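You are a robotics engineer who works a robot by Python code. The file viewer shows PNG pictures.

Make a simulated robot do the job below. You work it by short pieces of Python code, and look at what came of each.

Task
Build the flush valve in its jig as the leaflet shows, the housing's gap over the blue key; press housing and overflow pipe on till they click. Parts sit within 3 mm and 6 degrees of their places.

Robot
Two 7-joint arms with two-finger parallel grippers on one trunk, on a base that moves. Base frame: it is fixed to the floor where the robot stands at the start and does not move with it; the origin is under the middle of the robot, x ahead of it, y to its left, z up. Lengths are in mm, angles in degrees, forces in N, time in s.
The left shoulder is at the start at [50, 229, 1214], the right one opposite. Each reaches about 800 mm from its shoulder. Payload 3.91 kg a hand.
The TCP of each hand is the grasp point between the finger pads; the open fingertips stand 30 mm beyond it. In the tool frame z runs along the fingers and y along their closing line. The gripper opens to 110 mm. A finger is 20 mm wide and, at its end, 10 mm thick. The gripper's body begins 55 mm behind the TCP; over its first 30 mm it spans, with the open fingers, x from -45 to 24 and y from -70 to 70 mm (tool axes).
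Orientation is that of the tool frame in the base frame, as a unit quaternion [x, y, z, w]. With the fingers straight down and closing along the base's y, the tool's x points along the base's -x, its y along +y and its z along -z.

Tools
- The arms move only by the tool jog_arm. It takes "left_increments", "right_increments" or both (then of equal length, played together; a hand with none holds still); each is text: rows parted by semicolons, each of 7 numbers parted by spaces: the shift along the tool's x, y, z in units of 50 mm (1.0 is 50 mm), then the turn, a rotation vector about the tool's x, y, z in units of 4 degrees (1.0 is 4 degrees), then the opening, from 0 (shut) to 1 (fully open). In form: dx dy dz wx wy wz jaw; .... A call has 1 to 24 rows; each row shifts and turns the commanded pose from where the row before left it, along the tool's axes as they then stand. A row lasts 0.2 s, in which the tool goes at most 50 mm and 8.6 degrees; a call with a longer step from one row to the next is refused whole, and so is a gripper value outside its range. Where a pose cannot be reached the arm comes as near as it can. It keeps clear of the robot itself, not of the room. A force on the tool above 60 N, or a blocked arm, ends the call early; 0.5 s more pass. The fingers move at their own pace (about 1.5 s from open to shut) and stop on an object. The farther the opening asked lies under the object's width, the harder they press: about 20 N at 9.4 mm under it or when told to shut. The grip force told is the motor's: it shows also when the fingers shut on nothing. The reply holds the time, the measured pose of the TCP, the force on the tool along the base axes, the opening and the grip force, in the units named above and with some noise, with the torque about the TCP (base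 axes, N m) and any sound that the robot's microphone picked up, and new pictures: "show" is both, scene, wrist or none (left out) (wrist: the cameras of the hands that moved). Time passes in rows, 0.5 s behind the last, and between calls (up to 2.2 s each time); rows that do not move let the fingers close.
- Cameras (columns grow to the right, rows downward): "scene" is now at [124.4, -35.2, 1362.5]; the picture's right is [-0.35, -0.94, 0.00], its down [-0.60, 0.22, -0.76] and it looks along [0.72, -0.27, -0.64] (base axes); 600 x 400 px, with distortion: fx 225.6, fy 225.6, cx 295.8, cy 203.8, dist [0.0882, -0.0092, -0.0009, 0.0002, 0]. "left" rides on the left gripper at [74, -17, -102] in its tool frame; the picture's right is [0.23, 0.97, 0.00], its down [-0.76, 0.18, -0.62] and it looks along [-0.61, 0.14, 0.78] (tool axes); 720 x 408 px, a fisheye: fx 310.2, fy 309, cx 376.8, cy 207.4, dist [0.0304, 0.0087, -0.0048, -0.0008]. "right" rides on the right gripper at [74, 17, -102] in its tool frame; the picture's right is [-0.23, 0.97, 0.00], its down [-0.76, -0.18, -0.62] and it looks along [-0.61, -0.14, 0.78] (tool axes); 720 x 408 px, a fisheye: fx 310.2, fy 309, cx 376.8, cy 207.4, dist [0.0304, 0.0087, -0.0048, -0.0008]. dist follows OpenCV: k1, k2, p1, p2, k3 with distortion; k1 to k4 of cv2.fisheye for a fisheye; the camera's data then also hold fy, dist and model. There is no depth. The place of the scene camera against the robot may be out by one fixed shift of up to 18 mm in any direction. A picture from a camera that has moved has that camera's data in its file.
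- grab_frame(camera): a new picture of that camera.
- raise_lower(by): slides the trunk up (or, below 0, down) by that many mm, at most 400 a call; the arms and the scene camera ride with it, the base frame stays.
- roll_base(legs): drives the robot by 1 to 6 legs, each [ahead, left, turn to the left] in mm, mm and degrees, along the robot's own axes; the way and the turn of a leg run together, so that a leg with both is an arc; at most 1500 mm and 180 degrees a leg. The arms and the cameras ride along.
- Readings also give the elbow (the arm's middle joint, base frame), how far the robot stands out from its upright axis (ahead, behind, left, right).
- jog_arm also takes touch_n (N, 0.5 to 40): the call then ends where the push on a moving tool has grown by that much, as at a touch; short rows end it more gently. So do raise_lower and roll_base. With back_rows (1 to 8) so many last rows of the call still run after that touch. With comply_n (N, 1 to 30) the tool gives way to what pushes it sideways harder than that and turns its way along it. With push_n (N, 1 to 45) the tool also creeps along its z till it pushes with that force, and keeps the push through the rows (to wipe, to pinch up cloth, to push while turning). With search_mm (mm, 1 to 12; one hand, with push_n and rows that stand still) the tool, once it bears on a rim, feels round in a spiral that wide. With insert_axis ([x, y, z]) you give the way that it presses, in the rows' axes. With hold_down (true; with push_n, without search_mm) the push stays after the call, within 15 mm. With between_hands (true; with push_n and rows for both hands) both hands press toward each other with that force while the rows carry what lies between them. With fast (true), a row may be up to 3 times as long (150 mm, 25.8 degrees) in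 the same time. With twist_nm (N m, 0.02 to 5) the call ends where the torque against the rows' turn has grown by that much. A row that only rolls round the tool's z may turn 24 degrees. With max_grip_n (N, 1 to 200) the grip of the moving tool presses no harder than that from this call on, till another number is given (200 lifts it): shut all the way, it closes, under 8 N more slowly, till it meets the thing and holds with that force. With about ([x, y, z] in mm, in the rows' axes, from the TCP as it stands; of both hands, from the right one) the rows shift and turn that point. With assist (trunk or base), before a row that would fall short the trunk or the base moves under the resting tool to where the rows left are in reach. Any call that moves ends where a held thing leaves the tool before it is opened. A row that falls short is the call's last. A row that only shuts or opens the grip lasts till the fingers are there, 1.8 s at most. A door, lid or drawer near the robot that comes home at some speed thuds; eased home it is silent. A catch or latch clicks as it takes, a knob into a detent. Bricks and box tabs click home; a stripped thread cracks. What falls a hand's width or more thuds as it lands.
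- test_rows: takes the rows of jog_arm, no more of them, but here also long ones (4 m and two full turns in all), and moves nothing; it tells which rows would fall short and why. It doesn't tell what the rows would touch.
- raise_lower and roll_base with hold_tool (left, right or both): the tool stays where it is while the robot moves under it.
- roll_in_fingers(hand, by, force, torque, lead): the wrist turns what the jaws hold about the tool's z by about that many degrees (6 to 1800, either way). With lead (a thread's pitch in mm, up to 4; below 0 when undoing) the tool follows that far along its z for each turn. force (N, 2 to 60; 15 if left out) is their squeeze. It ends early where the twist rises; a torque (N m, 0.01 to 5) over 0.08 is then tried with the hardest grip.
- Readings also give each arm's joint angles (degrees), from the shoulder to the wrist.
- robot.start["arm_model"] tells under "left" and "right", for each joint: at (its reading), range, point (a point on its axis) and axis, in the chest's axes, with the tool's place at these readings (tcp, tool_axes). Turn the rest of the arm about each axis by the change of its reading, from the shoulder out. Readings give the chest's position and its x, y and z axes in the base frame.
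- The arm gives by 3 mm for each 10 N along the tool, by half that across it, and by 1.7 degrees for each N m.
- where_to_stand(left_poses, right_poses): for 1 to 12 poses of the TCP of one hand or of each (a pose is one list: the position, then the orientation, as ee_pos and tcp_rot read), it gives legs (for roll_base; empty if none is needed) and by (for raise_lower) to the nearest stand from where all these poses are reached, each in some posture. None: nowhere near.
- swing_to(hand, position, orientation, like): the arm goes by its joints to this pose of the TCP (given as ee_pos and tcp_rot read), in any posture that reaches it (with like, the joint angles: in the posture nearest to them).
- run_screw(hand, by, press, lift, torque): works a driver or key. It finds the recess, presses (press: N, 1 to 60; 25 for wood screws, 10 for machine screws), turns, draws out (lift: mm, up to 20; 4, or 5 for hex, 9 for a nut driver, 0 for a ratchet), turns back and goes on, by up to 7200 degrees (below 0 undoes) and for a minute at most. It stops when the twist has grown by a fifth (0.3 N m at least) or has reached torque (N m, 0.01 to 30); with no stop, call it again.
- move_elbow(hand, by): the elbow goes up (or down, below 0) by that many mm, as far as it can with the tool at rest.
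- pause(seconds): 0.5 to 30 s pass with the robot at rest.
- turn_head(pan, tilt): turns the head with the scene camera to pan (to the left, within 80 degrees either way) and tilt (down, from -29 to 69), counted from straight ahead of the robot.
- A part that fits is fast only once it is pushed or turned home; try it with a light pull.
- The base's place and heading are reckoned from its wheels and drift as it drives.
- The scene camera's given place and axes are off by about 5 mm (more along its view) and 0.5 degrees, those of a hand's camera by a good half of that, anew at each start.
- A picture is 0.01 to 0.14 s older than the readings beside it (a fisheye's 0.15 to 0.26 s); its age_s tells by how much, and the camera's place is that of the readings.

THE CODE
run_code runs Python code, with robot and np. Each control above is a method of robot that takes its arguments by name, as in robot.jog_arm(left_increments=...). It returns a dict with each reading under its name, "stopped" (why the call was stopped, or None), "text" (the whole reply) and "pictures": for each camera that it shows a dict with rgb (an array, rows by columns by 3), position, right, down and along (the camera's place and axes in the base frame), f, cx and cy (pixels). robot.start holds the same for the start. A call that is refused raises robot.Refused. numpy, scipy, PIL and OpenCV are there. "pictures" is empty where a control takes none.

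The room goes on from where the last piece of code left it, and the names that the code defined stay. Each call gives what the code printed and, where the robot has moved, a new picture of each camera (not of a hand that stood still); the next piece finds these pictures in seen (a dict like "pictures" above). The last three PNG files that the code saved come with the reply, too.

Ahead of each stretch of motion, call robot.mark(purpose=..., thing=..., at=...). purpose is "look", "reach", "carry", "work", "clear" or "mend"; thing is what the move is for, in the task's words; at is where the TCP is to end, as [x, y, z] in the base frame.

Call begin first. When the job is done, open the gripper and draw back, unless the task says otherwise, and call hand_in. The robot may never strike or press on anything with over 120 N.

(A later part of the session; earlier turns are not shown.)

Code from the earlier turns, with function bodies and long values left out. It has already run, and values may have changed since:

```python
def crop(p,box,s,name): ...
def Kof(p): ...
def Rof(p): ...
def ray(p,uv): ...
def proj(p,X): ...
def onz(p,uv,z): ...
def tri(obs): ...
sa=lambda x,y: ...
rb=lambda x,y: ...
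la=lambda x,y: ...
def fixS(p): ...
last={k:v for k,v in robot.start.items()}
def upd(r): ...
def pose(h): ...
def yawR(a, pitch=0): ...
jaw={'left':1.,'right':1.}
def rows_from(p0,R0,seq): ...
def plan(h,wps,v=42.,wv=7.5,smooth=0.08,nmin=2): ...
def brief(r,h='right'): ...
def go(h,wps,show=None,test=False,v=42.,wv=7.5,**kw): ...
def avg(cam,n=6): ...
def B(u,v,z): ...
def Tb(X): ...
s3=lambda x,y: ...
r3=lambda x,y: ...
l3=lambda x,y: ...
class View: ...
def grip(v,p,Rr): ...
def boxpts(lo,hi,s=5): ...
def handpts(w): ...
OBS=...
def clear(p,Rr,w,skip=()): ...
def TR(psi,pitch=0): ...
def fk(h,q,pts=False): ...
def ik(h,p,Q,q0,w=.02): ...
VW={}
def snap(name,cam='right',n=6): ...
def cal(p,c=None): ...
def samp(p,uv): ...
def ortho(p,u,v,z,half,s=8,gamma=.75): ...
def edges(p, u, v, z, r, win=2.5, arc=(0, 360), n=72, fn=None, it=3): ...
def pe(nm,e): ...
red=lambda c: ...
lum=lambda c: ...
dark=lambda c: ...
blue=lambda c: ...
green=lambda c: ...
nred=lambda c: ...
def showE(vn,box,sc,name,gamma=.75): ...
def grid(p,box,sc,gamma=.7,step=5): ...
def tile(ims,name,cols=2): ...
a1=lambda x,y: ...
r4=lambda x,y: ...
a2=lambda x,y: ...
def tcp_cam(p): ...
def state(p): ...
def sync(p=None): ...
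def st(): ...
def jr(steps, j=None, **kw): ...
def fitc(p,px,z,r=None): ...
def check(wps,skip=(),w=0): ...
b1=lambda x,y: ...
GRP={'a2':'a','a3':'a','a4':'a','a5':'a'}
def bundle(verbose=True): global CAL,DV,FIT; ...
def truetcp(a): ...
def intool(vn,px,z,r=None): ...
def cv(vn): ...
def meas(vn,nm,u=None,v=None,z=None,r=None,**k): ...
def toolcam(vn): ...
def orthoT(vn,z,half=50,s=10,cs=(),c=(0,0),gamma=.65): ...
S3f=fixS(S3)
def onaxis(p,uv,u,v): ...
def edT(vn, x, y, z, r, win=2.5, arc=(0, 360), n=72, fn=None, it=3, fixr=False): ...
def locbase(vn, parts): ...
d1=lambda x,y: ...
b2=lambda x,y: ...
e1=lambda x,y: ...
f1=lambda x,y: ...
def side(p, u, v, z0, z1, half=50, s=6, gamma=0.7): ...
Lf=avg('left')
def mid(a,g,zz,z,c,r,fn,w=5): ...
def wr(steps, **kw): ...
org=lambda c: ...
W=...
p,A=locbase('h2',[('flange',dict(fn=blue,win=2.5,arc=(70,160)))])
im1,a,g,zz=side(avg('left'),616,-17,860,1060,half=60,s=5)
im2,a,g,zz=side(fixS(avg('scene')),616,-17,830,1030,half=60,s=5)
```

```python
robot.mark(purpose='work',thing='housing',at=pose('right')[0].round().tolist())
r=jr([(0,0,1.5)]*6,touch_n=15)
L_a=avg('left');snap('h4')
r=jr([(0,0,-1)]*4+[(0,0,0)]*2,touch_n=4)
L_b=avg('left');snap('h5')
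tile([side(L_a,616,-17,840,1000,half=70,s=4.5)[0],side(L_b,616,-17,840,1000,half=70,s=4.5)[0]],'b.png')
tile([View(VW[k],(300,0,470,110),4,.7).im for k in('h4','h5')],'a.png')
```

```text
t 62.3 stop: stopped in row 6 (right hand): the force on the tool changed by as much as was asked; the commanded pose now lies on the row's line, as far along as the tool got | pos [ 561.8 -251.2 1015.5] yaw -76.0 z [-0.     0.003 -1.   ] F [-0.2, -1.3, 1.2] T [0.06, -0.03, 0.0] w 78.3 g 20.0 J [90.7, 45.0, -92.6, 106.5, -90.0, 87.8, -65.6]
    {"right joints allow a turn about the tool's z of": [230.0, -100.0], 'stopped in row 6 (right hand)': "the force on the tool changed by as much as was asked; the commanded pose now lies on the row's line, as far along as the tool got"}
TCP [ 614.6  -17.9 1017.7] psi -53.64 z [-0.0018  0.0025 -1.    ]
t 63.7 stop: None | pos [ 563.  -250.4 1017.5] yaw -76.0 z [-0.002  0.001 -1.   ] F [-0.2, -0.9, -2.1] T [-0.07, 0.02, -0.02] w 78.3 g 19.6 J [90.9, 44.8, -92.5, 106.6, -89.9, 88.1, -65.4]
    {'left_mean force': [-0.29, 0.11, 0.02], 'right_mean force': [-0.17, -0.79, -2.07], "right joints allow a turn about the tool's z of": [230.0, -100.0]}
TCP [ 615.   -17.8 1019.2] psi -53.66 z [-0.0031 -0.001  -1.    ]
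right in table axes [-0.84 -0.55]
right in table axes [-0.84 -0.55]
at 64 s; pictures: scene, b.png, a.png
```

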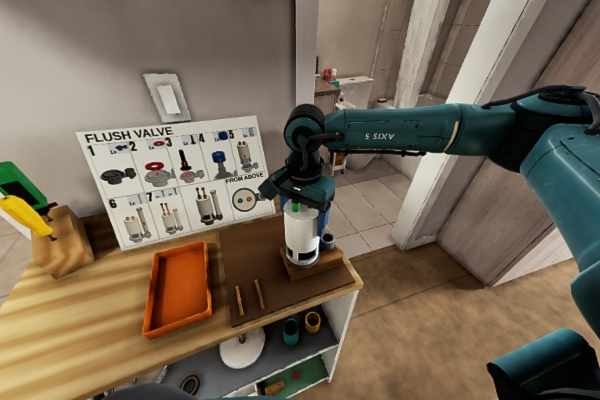

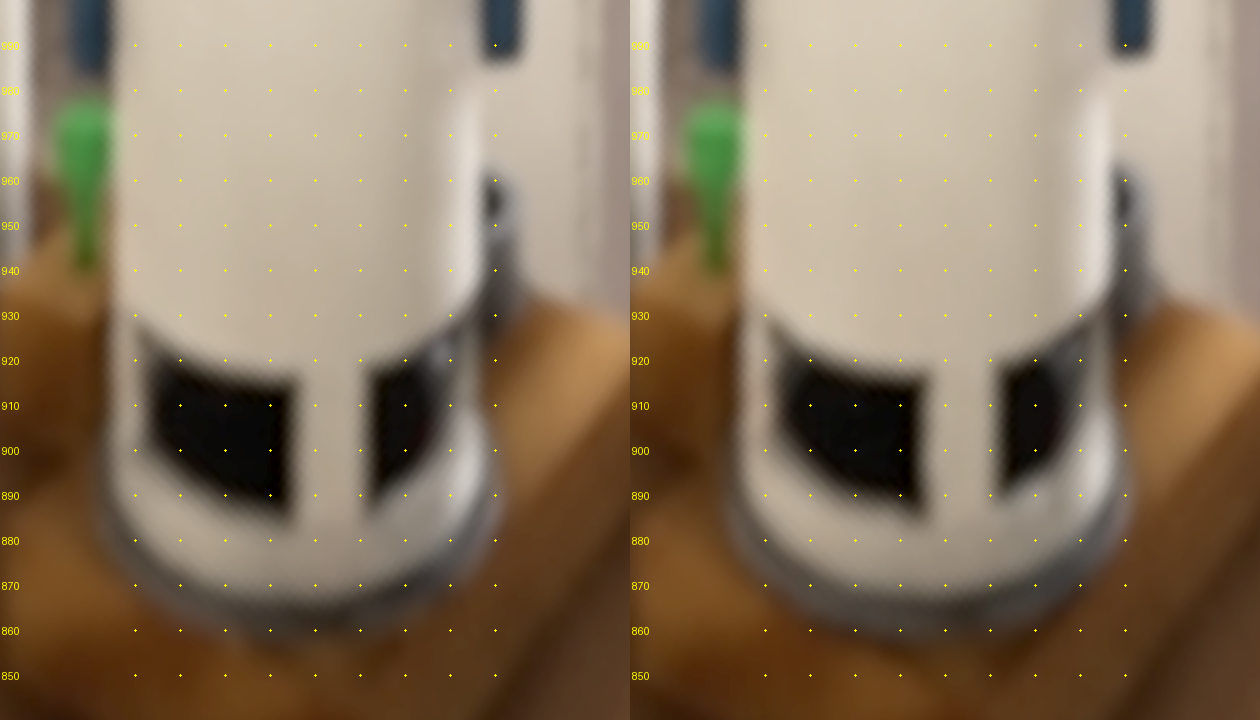

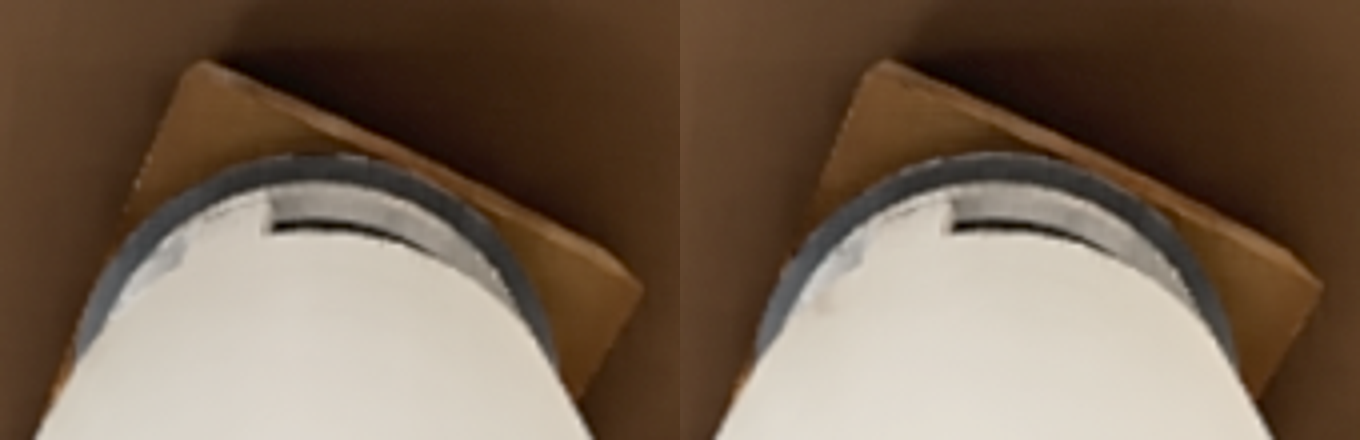

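```python
r=jr([(0,0,1.2)]*5,touch_n=4)
tile([side(cal(VW[k]),758.5,-74,960,1070,half=30,s=7)[0] for k in('g1','g2')]+[side(Lf,758.5,-74,960,1070,half=30,s=7)[0]],'a.png',3)
View(VW['h1'],(590,0,720,130),8,.9).im.rotate(180).save('b.png')
View(VW['c2'],(570,50,720,200),7,.9).im.rotate(180).save('c.png')
```

```text
t 65.3 stop: stopped in row 5 (right hand): the force on the tool changed by as much as was asked; the commanded pose now lies on the row's line, as far along as the tool got | pos [ 562.5 -250.7 1017.2] yaw -76.0 z [-0.     0.003 -1.   ] F [-1.0, 0.0, 0.6] T [0.02, -0.03, -0.03] w 78.3 g 20.0 J [90.6, 44.9, -92.5, 106.5, -90.1, 87.8, -65.5]
    {"right joints allow a turn about the tool's z of": [230.0, -100.0], 'stopped in row 5 (right hand)': "the force on the tool changed by as much as was asked; the commanded pose now lies on the row's line, as far along as the tool got"}
TCP [ 615.1  -18.2 1016.7] psi -53.64 z [-0.0025  0.0018 -1.    ]
right in table axes [-0.65 -0.76]
right in table axes [-0.66 -0.75]
right in table axes [-0.75 -0.66]
at 65 s; pictures: scene, a.png, b.png, c.png
```

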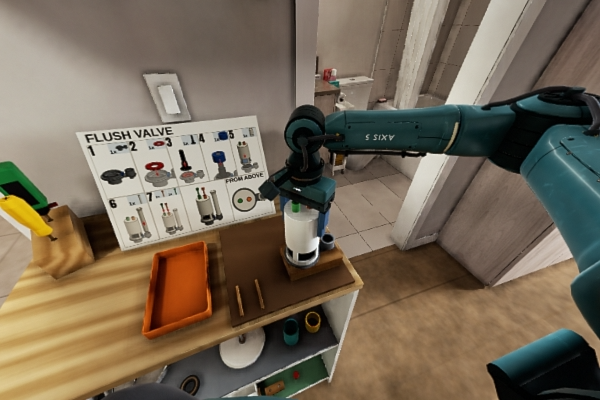

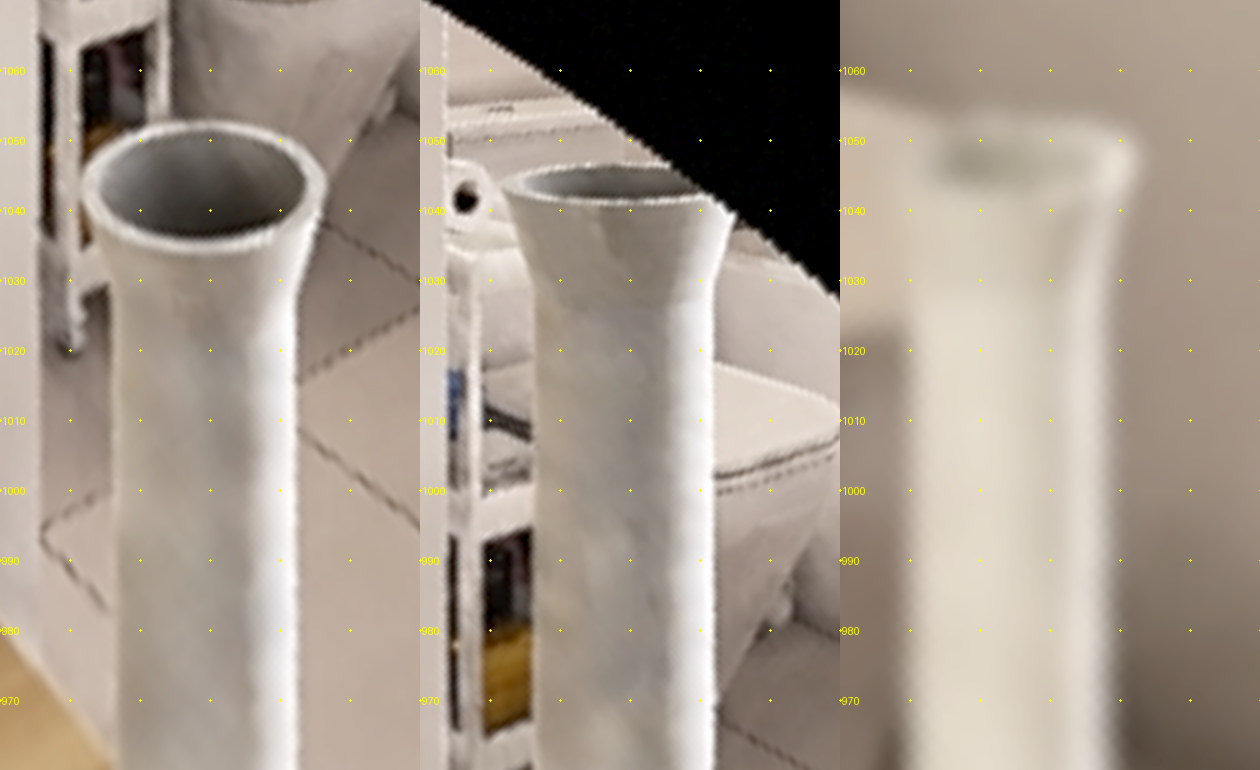

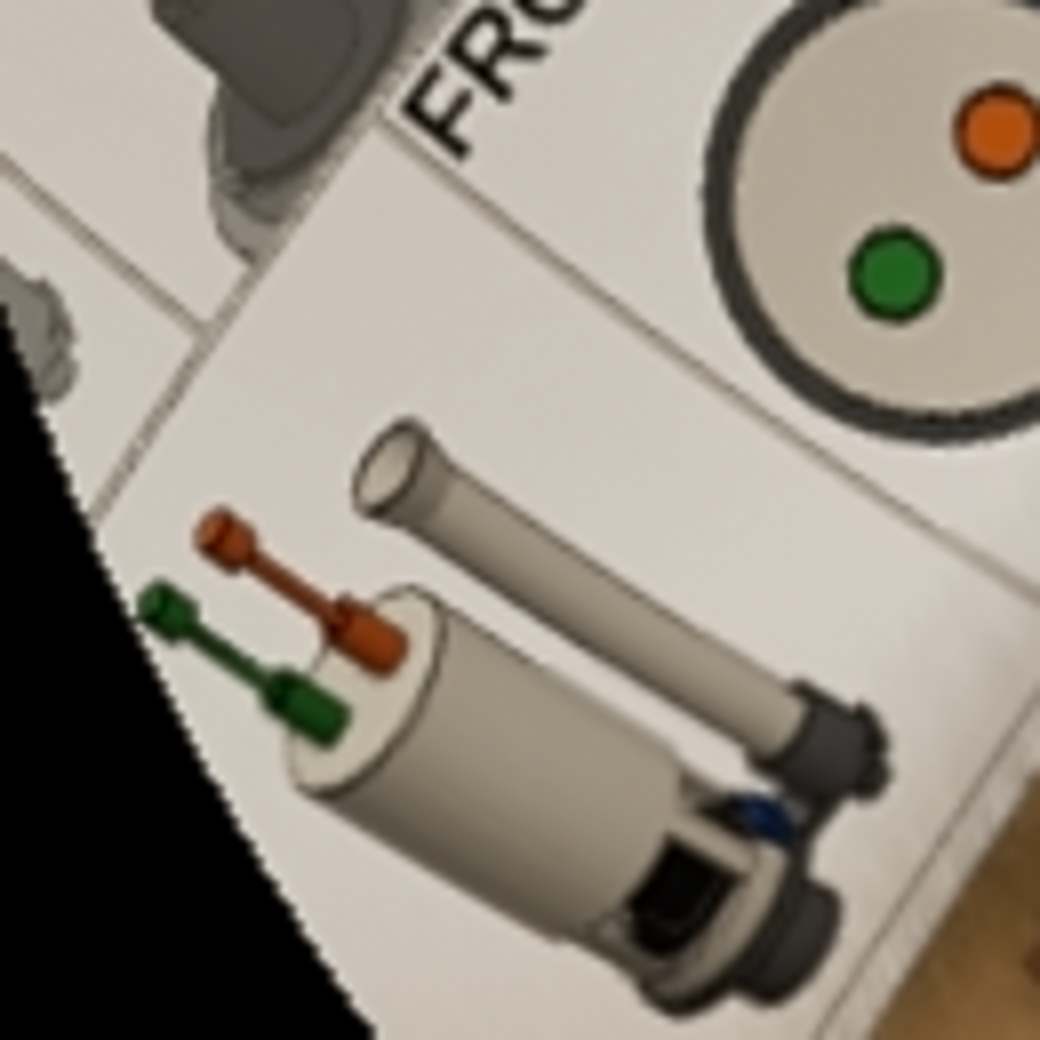

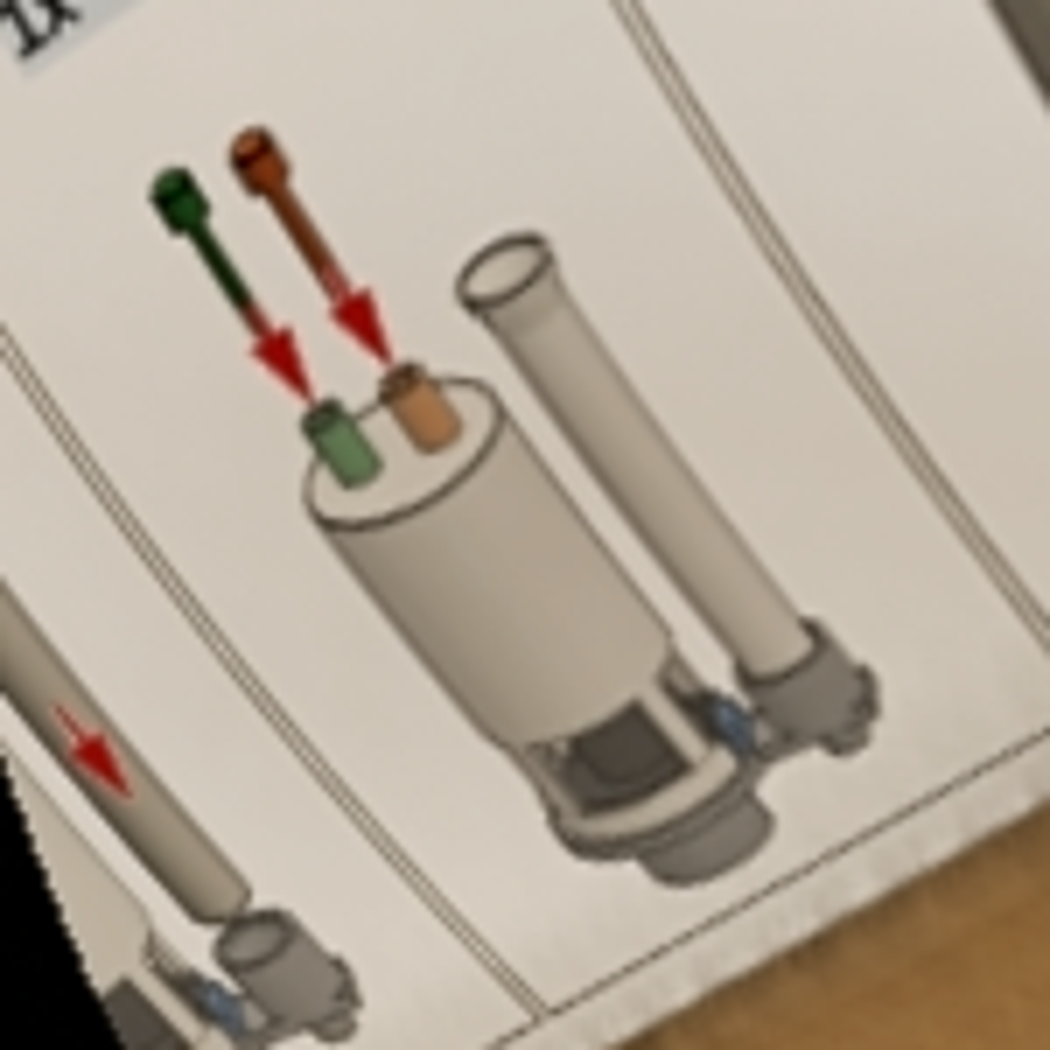

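```python
for k in ('stem','float'): OBS.pop(k)
OBS.update({'housing':(616,-17,41,1042),'tubes':(616,-17,24,1066),'pipe':(758.5,-74,17,1045)})
W=[(B(615,-18,1100),TR(-58),.85),(B(650,-30,1125),TR(-75),.7),(B(735,-66,1115),TR(-100),.55),(B(758.5,-74,1088),TR(-110),.48)]
jaw['right']=.85;ok=check(W);jaw['right']=0
if ok>3:
    robot.mark(purpose='clear',thing='housing',at=B(615,-18,1100).round().tolist())
    r=jr([(0,0,0)],j=.85)
    robot.mark(purpose='reach',thing='overflow pipe',at=B(758.5,-74,1040).round().tolist())
    r=go('right',W,v=36);st()
    p=snap('i1');GRP['i1']='i';DV['i1']=np.zeros(6)
    tile([orthoT('i1',44,40,8,cs=[(0,0,17)],gamma=1),orthoT('i1',229,40,8,cs=[(0,0,12.5)],gamma=.8)],'a.png')
    View(avg('scene'),(220,150,370,300),6,.75).save('b.png')
```

```text
{'pipe': 16, 'housing': 4, 'tubes': 12, 'grod': 84, 'orod': 110, 'sock': 74, 'leaf': 99} 10 every row is in reach
t 65.8 stop: None | pos [ 563.1 -251.4 1017.1] yaw -76.0 z [-0.     0.003 -1.   ] F [0.6, -1.0, 0.7] T [-0.03, -0.01, 0.01] w 93.1 g 0.0 J [90.6, 44.8, -92.5, 106.4, -90.1, 87.8, -65.5]
    {'left_mean force': [0.44, -0.12, 0.27], 'right_mean force': [-0.05, -0.35, -0.11], "right joints allow a turn about the tool's z of": [230.0, -100.0]}
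TCP [ 615.5  -17.  1017.8] psi -53.58 z [-0.0009  0.0029 -1.    ]
t 68.5 stop: None | pos [ 673.1 -357.4 1087.2] yaw -132.7 z [-0.005 -0.004 -1.   ] F [0.1, -0.1, 0.0] T [0.03, 0.02, 0.0] w 53.1 g 0.1 J [97.1, 31.6, -91.2, 63.3, -85.9, 95.2, -38.6]
    {"right joints allow a turn about the tool's z of": [210.0, -130.0]}
TCP [ 757.3  -74.  1087.5] psi -110.33 z [-0.0021 -0.0037 -1.    ]
at 68 s; pictures: scene, right, a.png, b.png
```

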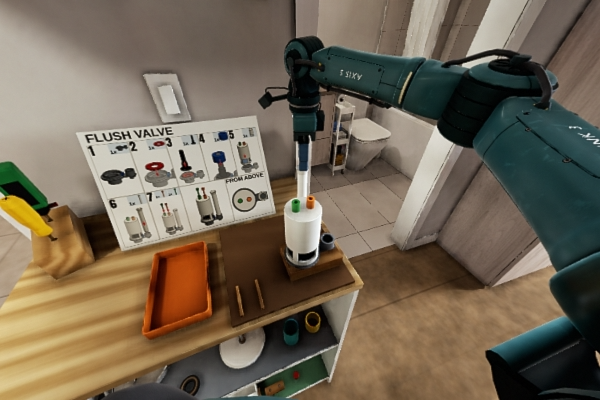

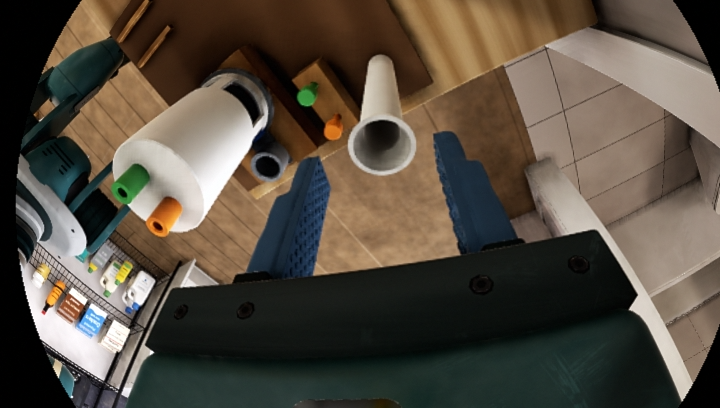

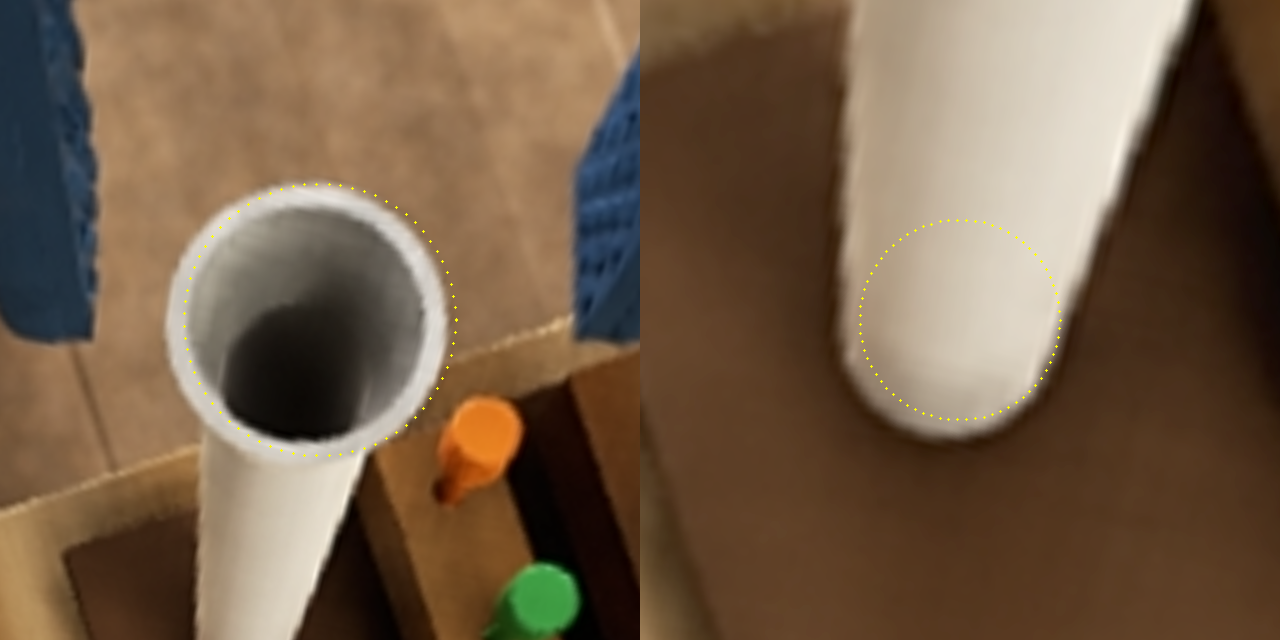

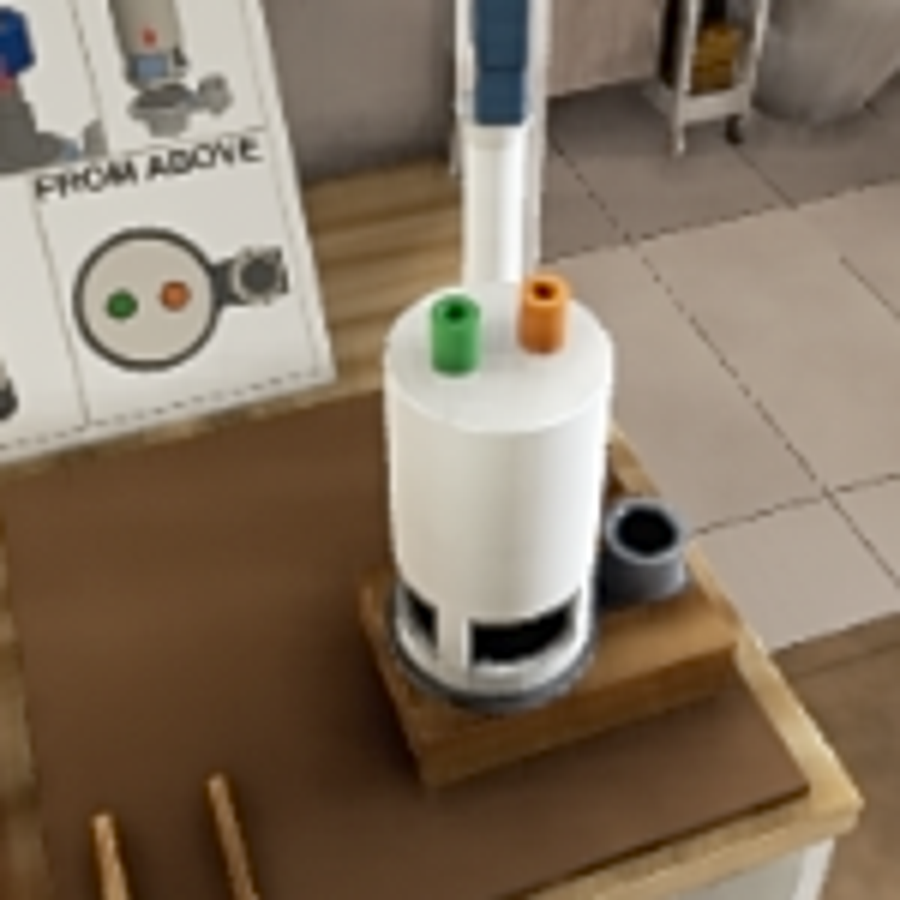

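```python
r=jr([(.3,.6,9),(.3,.6,16),(.1,.3,14),(0,0,6)],j=.44)
snap('i2')
edT('i2',0,0,-1,17,arc=(0,360),fn=lum,win=3)
edT('i2',0,0,184,13,arc=(-70,95),fn=lum,win=3)
tile([orthoT('i2',-1,40,8,cs=[(0,0,17)],gamma=1),orthoT('i2',184,40,8,cs=[(0,0,12.5)],gamma=.8)],'a.png')
```

```text
t 69.5 stop: None | pos [ 675.2 -358.5 1041.6] yaw -132.7 z [-0.002 -0.001 -1.   ] F [-0.2, 0.1, 0.7] T [0.01, 0.0, -0.01] w 48.7 g 0.1 J [92.7, 31.8, -92.1, 63.8, -87.7, 90.4, -38.5]
    {"right joints allow a turn about the tool's z of": [210.0, -130.0]}
TCP [ 760.3  -74.3 1041.6] psi -110.37 z [ 0.0012  0.0011 -1.    ]
i2 tool circle x 1.41 y -0.20 z -1.0 r 16.80 n 63 rms 0.18
i2 tool circle x -0.34 y -0.83 z 184.0 r 12.83 n 72 rms 0.10
at 70 s; pictures: scene, right, a.png
```

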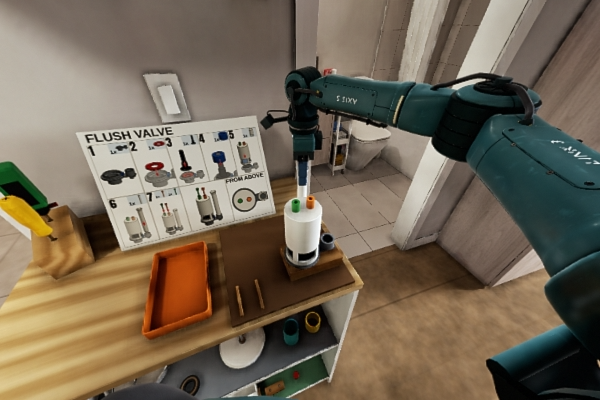

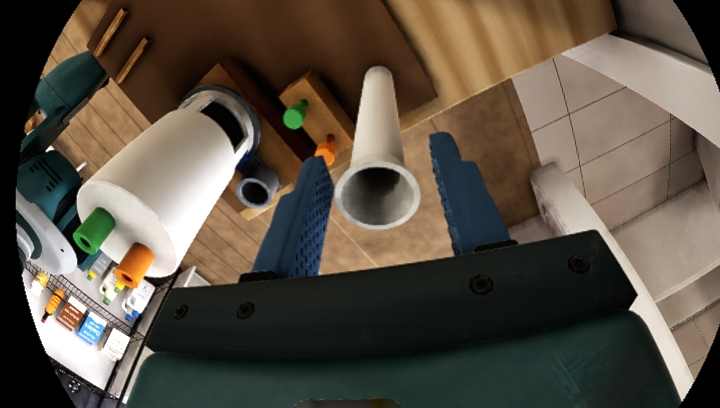

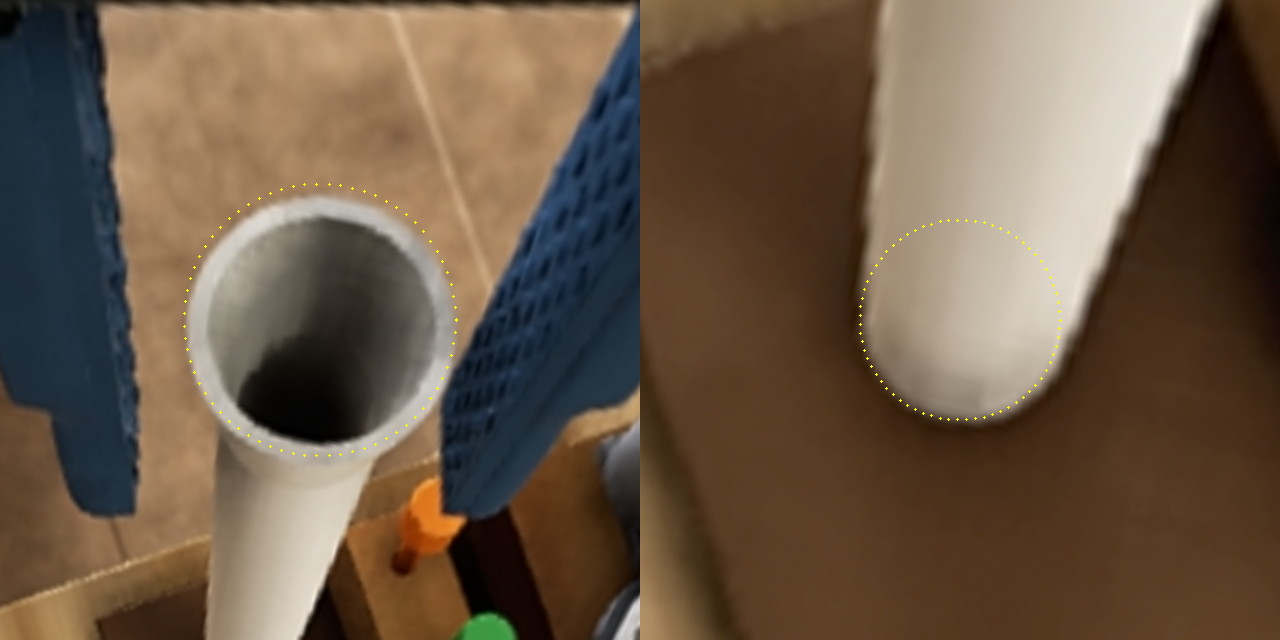

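```python
r=jr([(0,0,0)],j=0)
snap('i3');c,_=edT('i3',0,0,184,13,arc=(-70,95),fn=lum,win=3)
W=[(B(760,-74,1125),TR(-125)),(B(720,-78,1148),TR(-142)),(B(635,-85,1145),TR(-170)),(B(614.5,-85,1123),TR(-180))]
ok=check(W,skip=('pipe',),w=34)
if ok>5 and 22<last['right_gripper_width']<36 and np.hypot(c[0],c[1])<3:
    robot.mark(purpose='carry',thing='overflow pipe',at=B(614.5,-85,1082).round().tolist())
    r=go('right',W,v=30);st()
    p=snap('j1');GRP['j1']='j';DV['j1']=np.zeros(6)
    tile([orthoT('j1',184,40,8,cs=[(0,0,12.5)],gamma=.7),orthoT('j1',202,40,8,cs=[(0,0,18)],gamma=.7)],'a.png')
    View(p,(250,0,560,240),4,.7).save('b.png')
    tile([side(avg('left'),614.5,-84.5,890,1130,half=50,s=4.5)[0],side(fixS(avg('scene')),614.5,-84.5,890,1130,half=50,s=4.5)[0]],'c.png')
```

```text
t 70.3 stop: None | pos [ 675.1 -359.  1041.3] yaw -132.7 z [ 0.001 -0.002 -1.   ] F [0.3, 0.3, 0.4] T [-0.02, 0.03, -0.01] w 33.4 g 20.2 J [92.7, 31.8, -92.1, 63.6, -87.8, 90.4, -38.6]
    {'left_mean force': [0.21, -0.32, 0.24], 'right_mean force': [-0.06, 0.22, 0.16], "right joints allow a turn about the tool's z of": [210.0, -130.0]}
TCP [ 760.8  -74.6 1041.8] psi -110.42 z [ 0.0025  0.0006 -1.    ]
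i3 tool circle x -1.12 y -2.11 z 184.0 r 13.04 n 72 rms 0.10
{'housing': 51, 'tubes': 32, 'grod': 91, 'orod': 90, 'sock': 138, 'leaf': 82} 11 every row is in reach
t 73.1 stop: None | pos [ 533.4 -313.5 1124.1] yaw 157.6 z [-0.002 -0.002 -1.   ] F [0.6, 0.1, -0.5] T [-0.02, 0.02, 0.02] w 33.4 g 19.6 J [104.4, 54.0, -90.5, 104.8, -78.9, 98.7, 50.8]
    {"right joints allow a turn about the tool's z of": [120.0, -220.0]}
TCP [ 612.3  -86.8 1125.2] psi -179.97 z [-0.0015  0.0002 -1.    ]
right in table axes [-0.87 -0.49]
right in table axes [-0.54 -0.84]
at 73 s; pictures: scene, right, a.png, b.png, c.png
```

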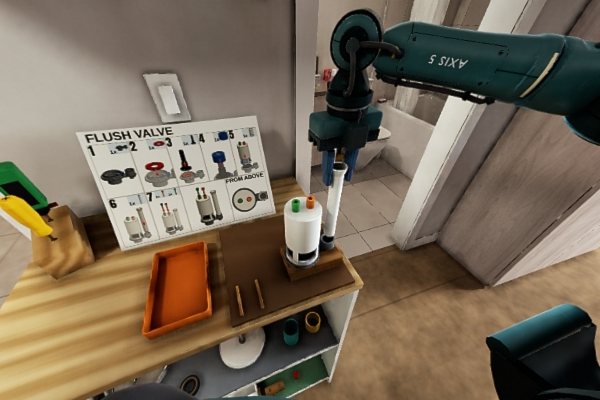

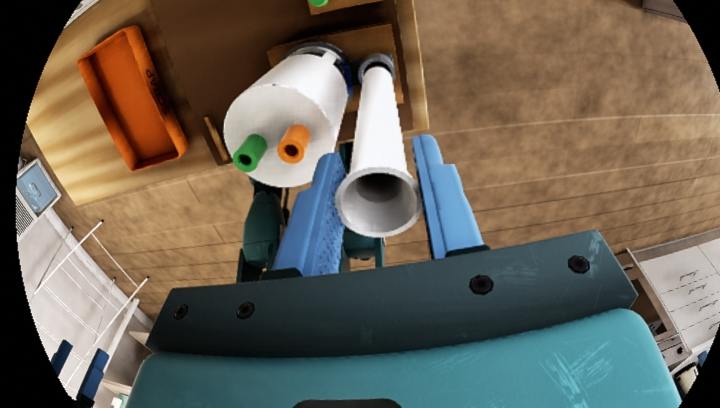

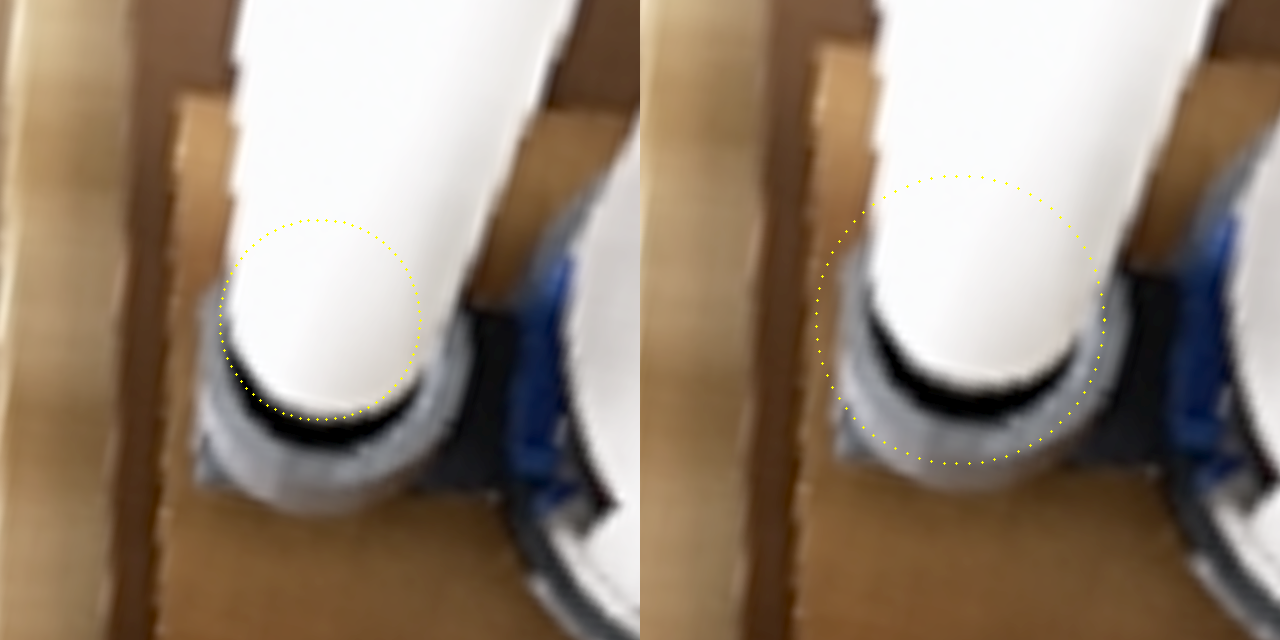

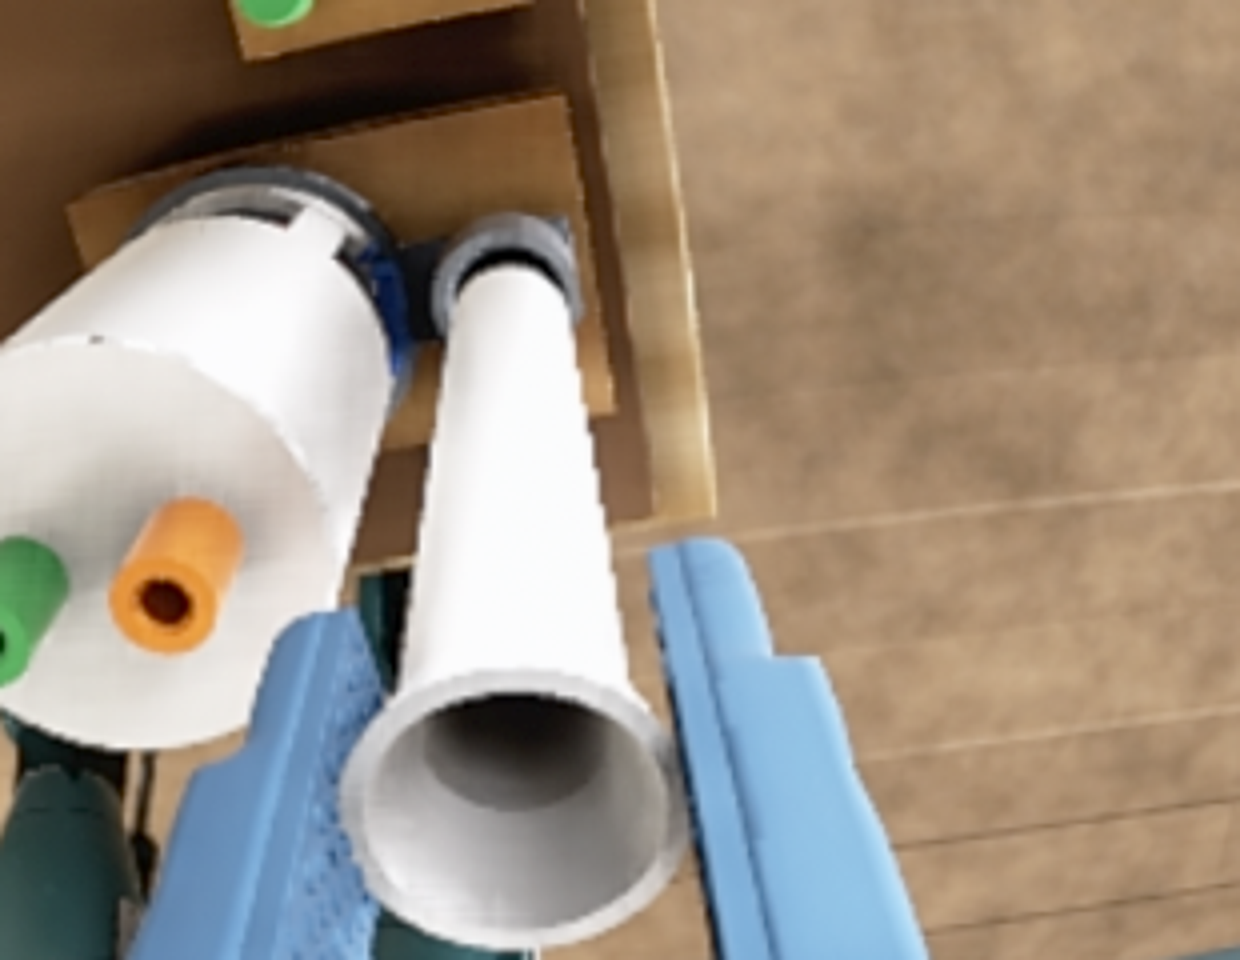

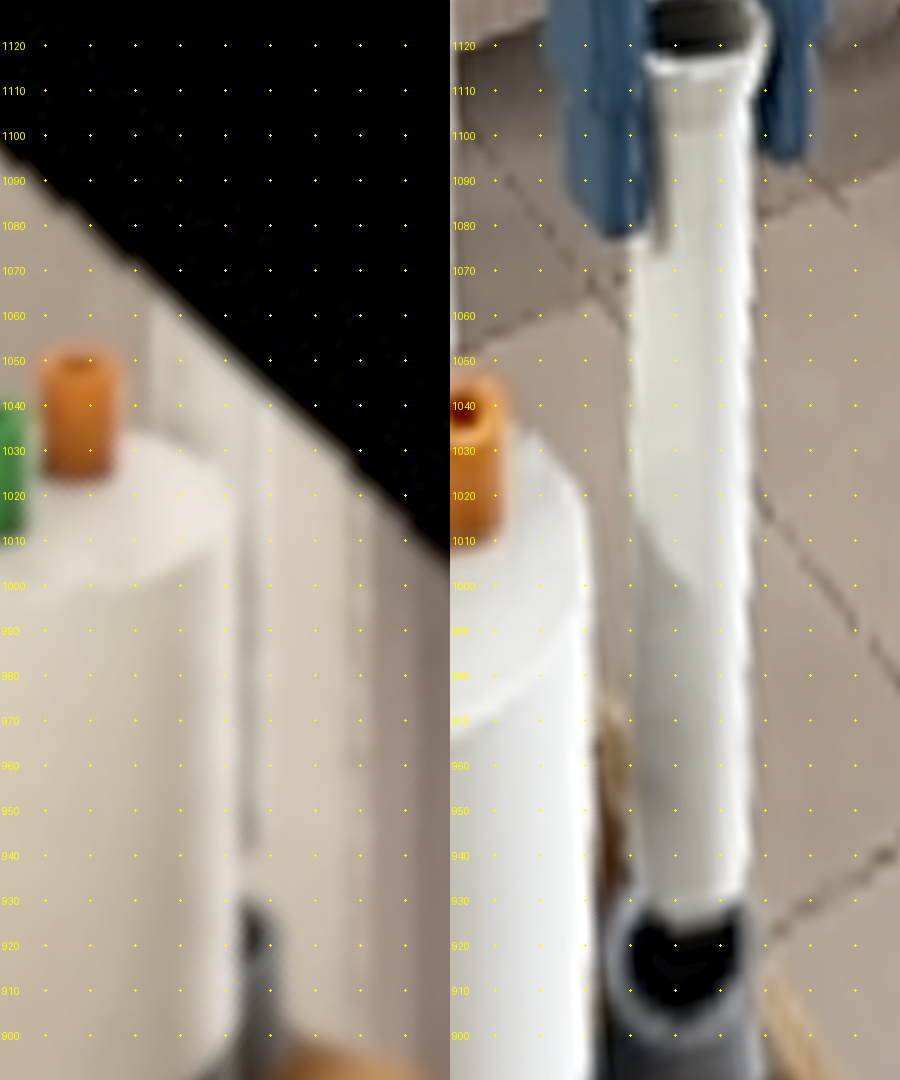

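```python
edT('j1',-.7,-1.3,183,12.8,arc=(-60,80),fn=lum,win=2,fixr=True)
edT('j1',-.5,-3,204,13.2,arc=(-45,60),fn=dark,win=1.5,fixr=True)
r=jr([(.4,-.9,4),(.4,-.9,7),(0,0,4)])
p=snap('j2');GRP['j2']='j';DV['j2']=np.zeros(6)
edT('j2',-.7,-1.3,183,12.8,arc=(-60,80),fn=lum,win=2,fixr=True)
tile([orthoT('j2',183,30,10,cs=[(-.7,-1.3,12.5)],gamma=.7),orthoT('j2',189,30,10,cs=[(-.7,-1.3,18)],gamma=.7)],'a.png')
im,a,g,zz=side(fixS(avg('scene')),614.5,-84.5,880,980,half=40,s=8);im.save('b.png')
mid(a,g,zz,950,1,12,lum);mid(a,g,zz,915,1,18,blue)
```

```text
j1 tool circle x -0.56 y -1.77 z 183.0 r 12.80 n 72 rms 0.16
j1 tool circle x -0.39 y -1.96 z 204.0 r 13.20 n 69 rms 0.16
t 74.1 stop: None | pos [ 534.9 -311.9 1107.4] yaw 157.9 z [-0.002 -0.002 -1.   ] F [1.0, 0.1, 0.2] T [0.04, -0.01, 0.0] w 33.4 g 20.1 J [102.6, 53.9, -91.1, 105.2, -80.3, 97.0, 50.8]
    {"right joints allow a turn about the tool's z of": [120.0, -220.0]}
TCP [ 615.7  -85.5 1108.7] psi -179.78 z [-0.0016 -0.0017 -1.    ]
j2 tool circle x -0.68 y -1.64 z 183.0 r 12.80 n 65 rms 0.13
right in table axes [-0.54 -0.84]
z 950 left -12.9 right 13.7 mid 0.38
z 915 left -14.6 right 18.4 mid 1.94
at 74 s; pictures: scene, right, a.png, b.png
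```

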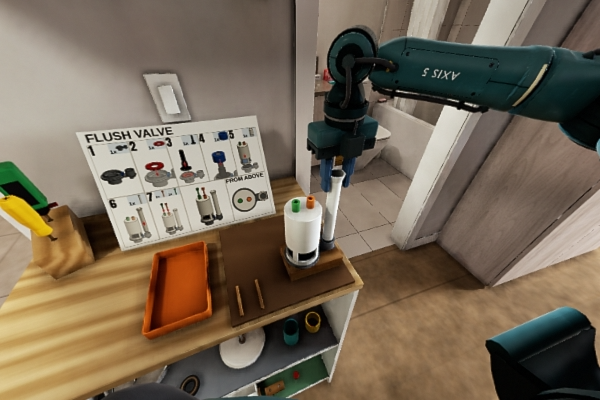

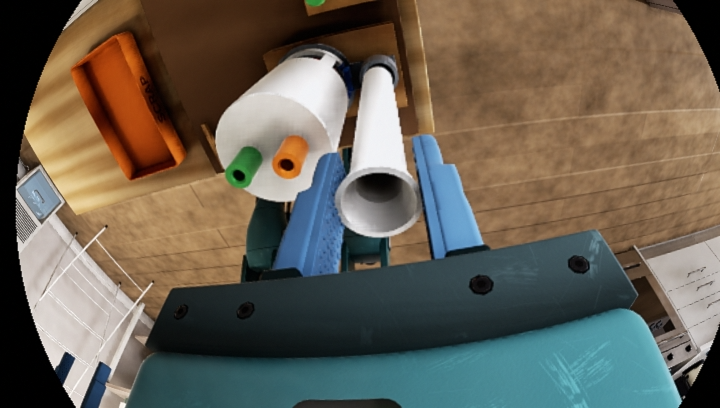

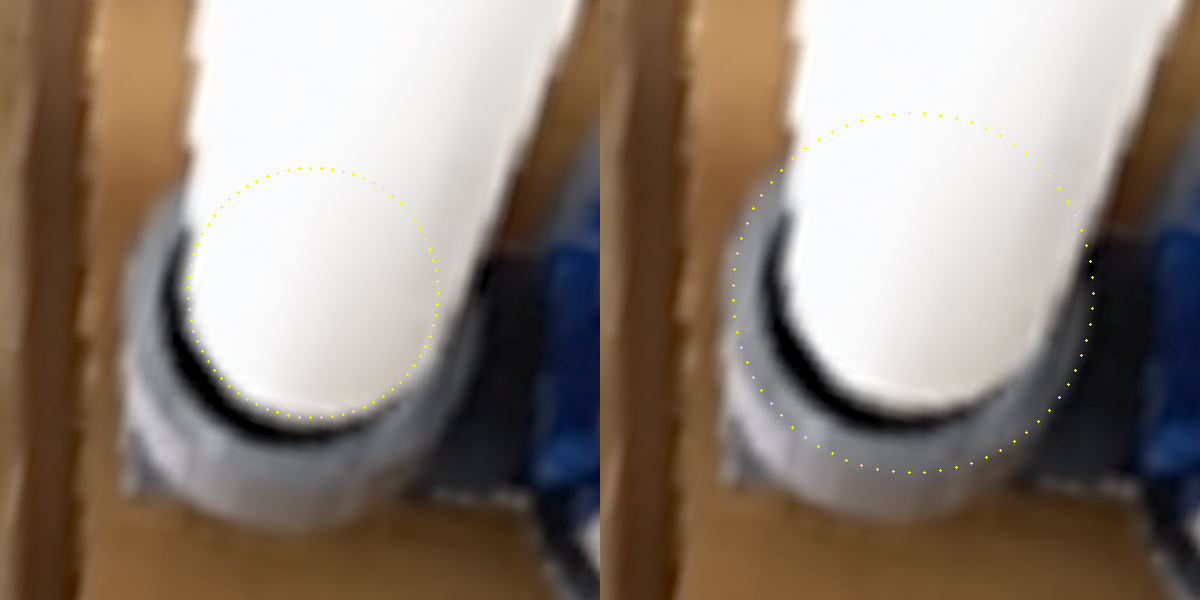

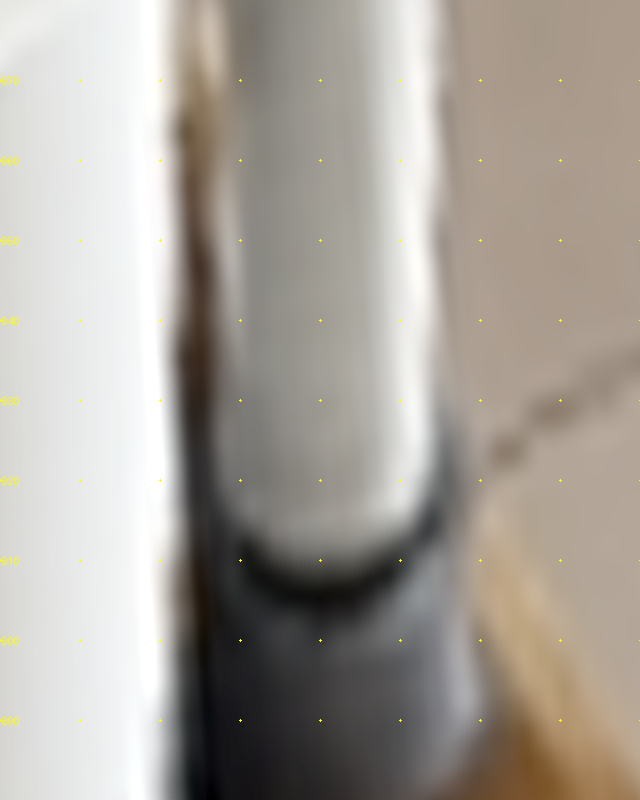

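```python
r=jr([(.1,.7,1),(.1,.4,1)]+[(0,0,1.5)]*21,touch_n=5)
p=snap('j3')
orthoT('j3',170,40,10,gamma=.7).save('a.png')
side(fixS(avg('scene')),614.5,-84.5,880,1130,half=60,s=4)[0].save('b.png')
```

```text
t 79.3 stop: stopped in row 23 (right hand): the force on the tool changed by as much as was asked; the commanded pose now lies on the row's line, as far along as the tool got | pos [ 536.6 -312.7 1079.3] yaw 157.9 z [-0.003 -0.004 -1.   ] F [-0.1, 0.2, -0.4] T [-0.03, 0.03, 0.02] w 33.4 g 20.0 J [99.5, 54.4, -92.3, 106.3, -83.1, 94.0, 50.9]
    {"right joints allow a turn about the tool's z of": [120.0, -220.0], 'heard': 'snap', 'stopped in row 23 (right hand)': "the force on the tool changed by as much as was asked; the commanded pose now lies on the row's line, as far along as the tool got"}
TCP [ 614.   -85.8 1079.1] psi -179.75 z [-0.0026 -0.0032 -1.    ]
right in table axes [-0.54 -0.84]
at 79 s; pictures: scene, right, a.png, b.png
```

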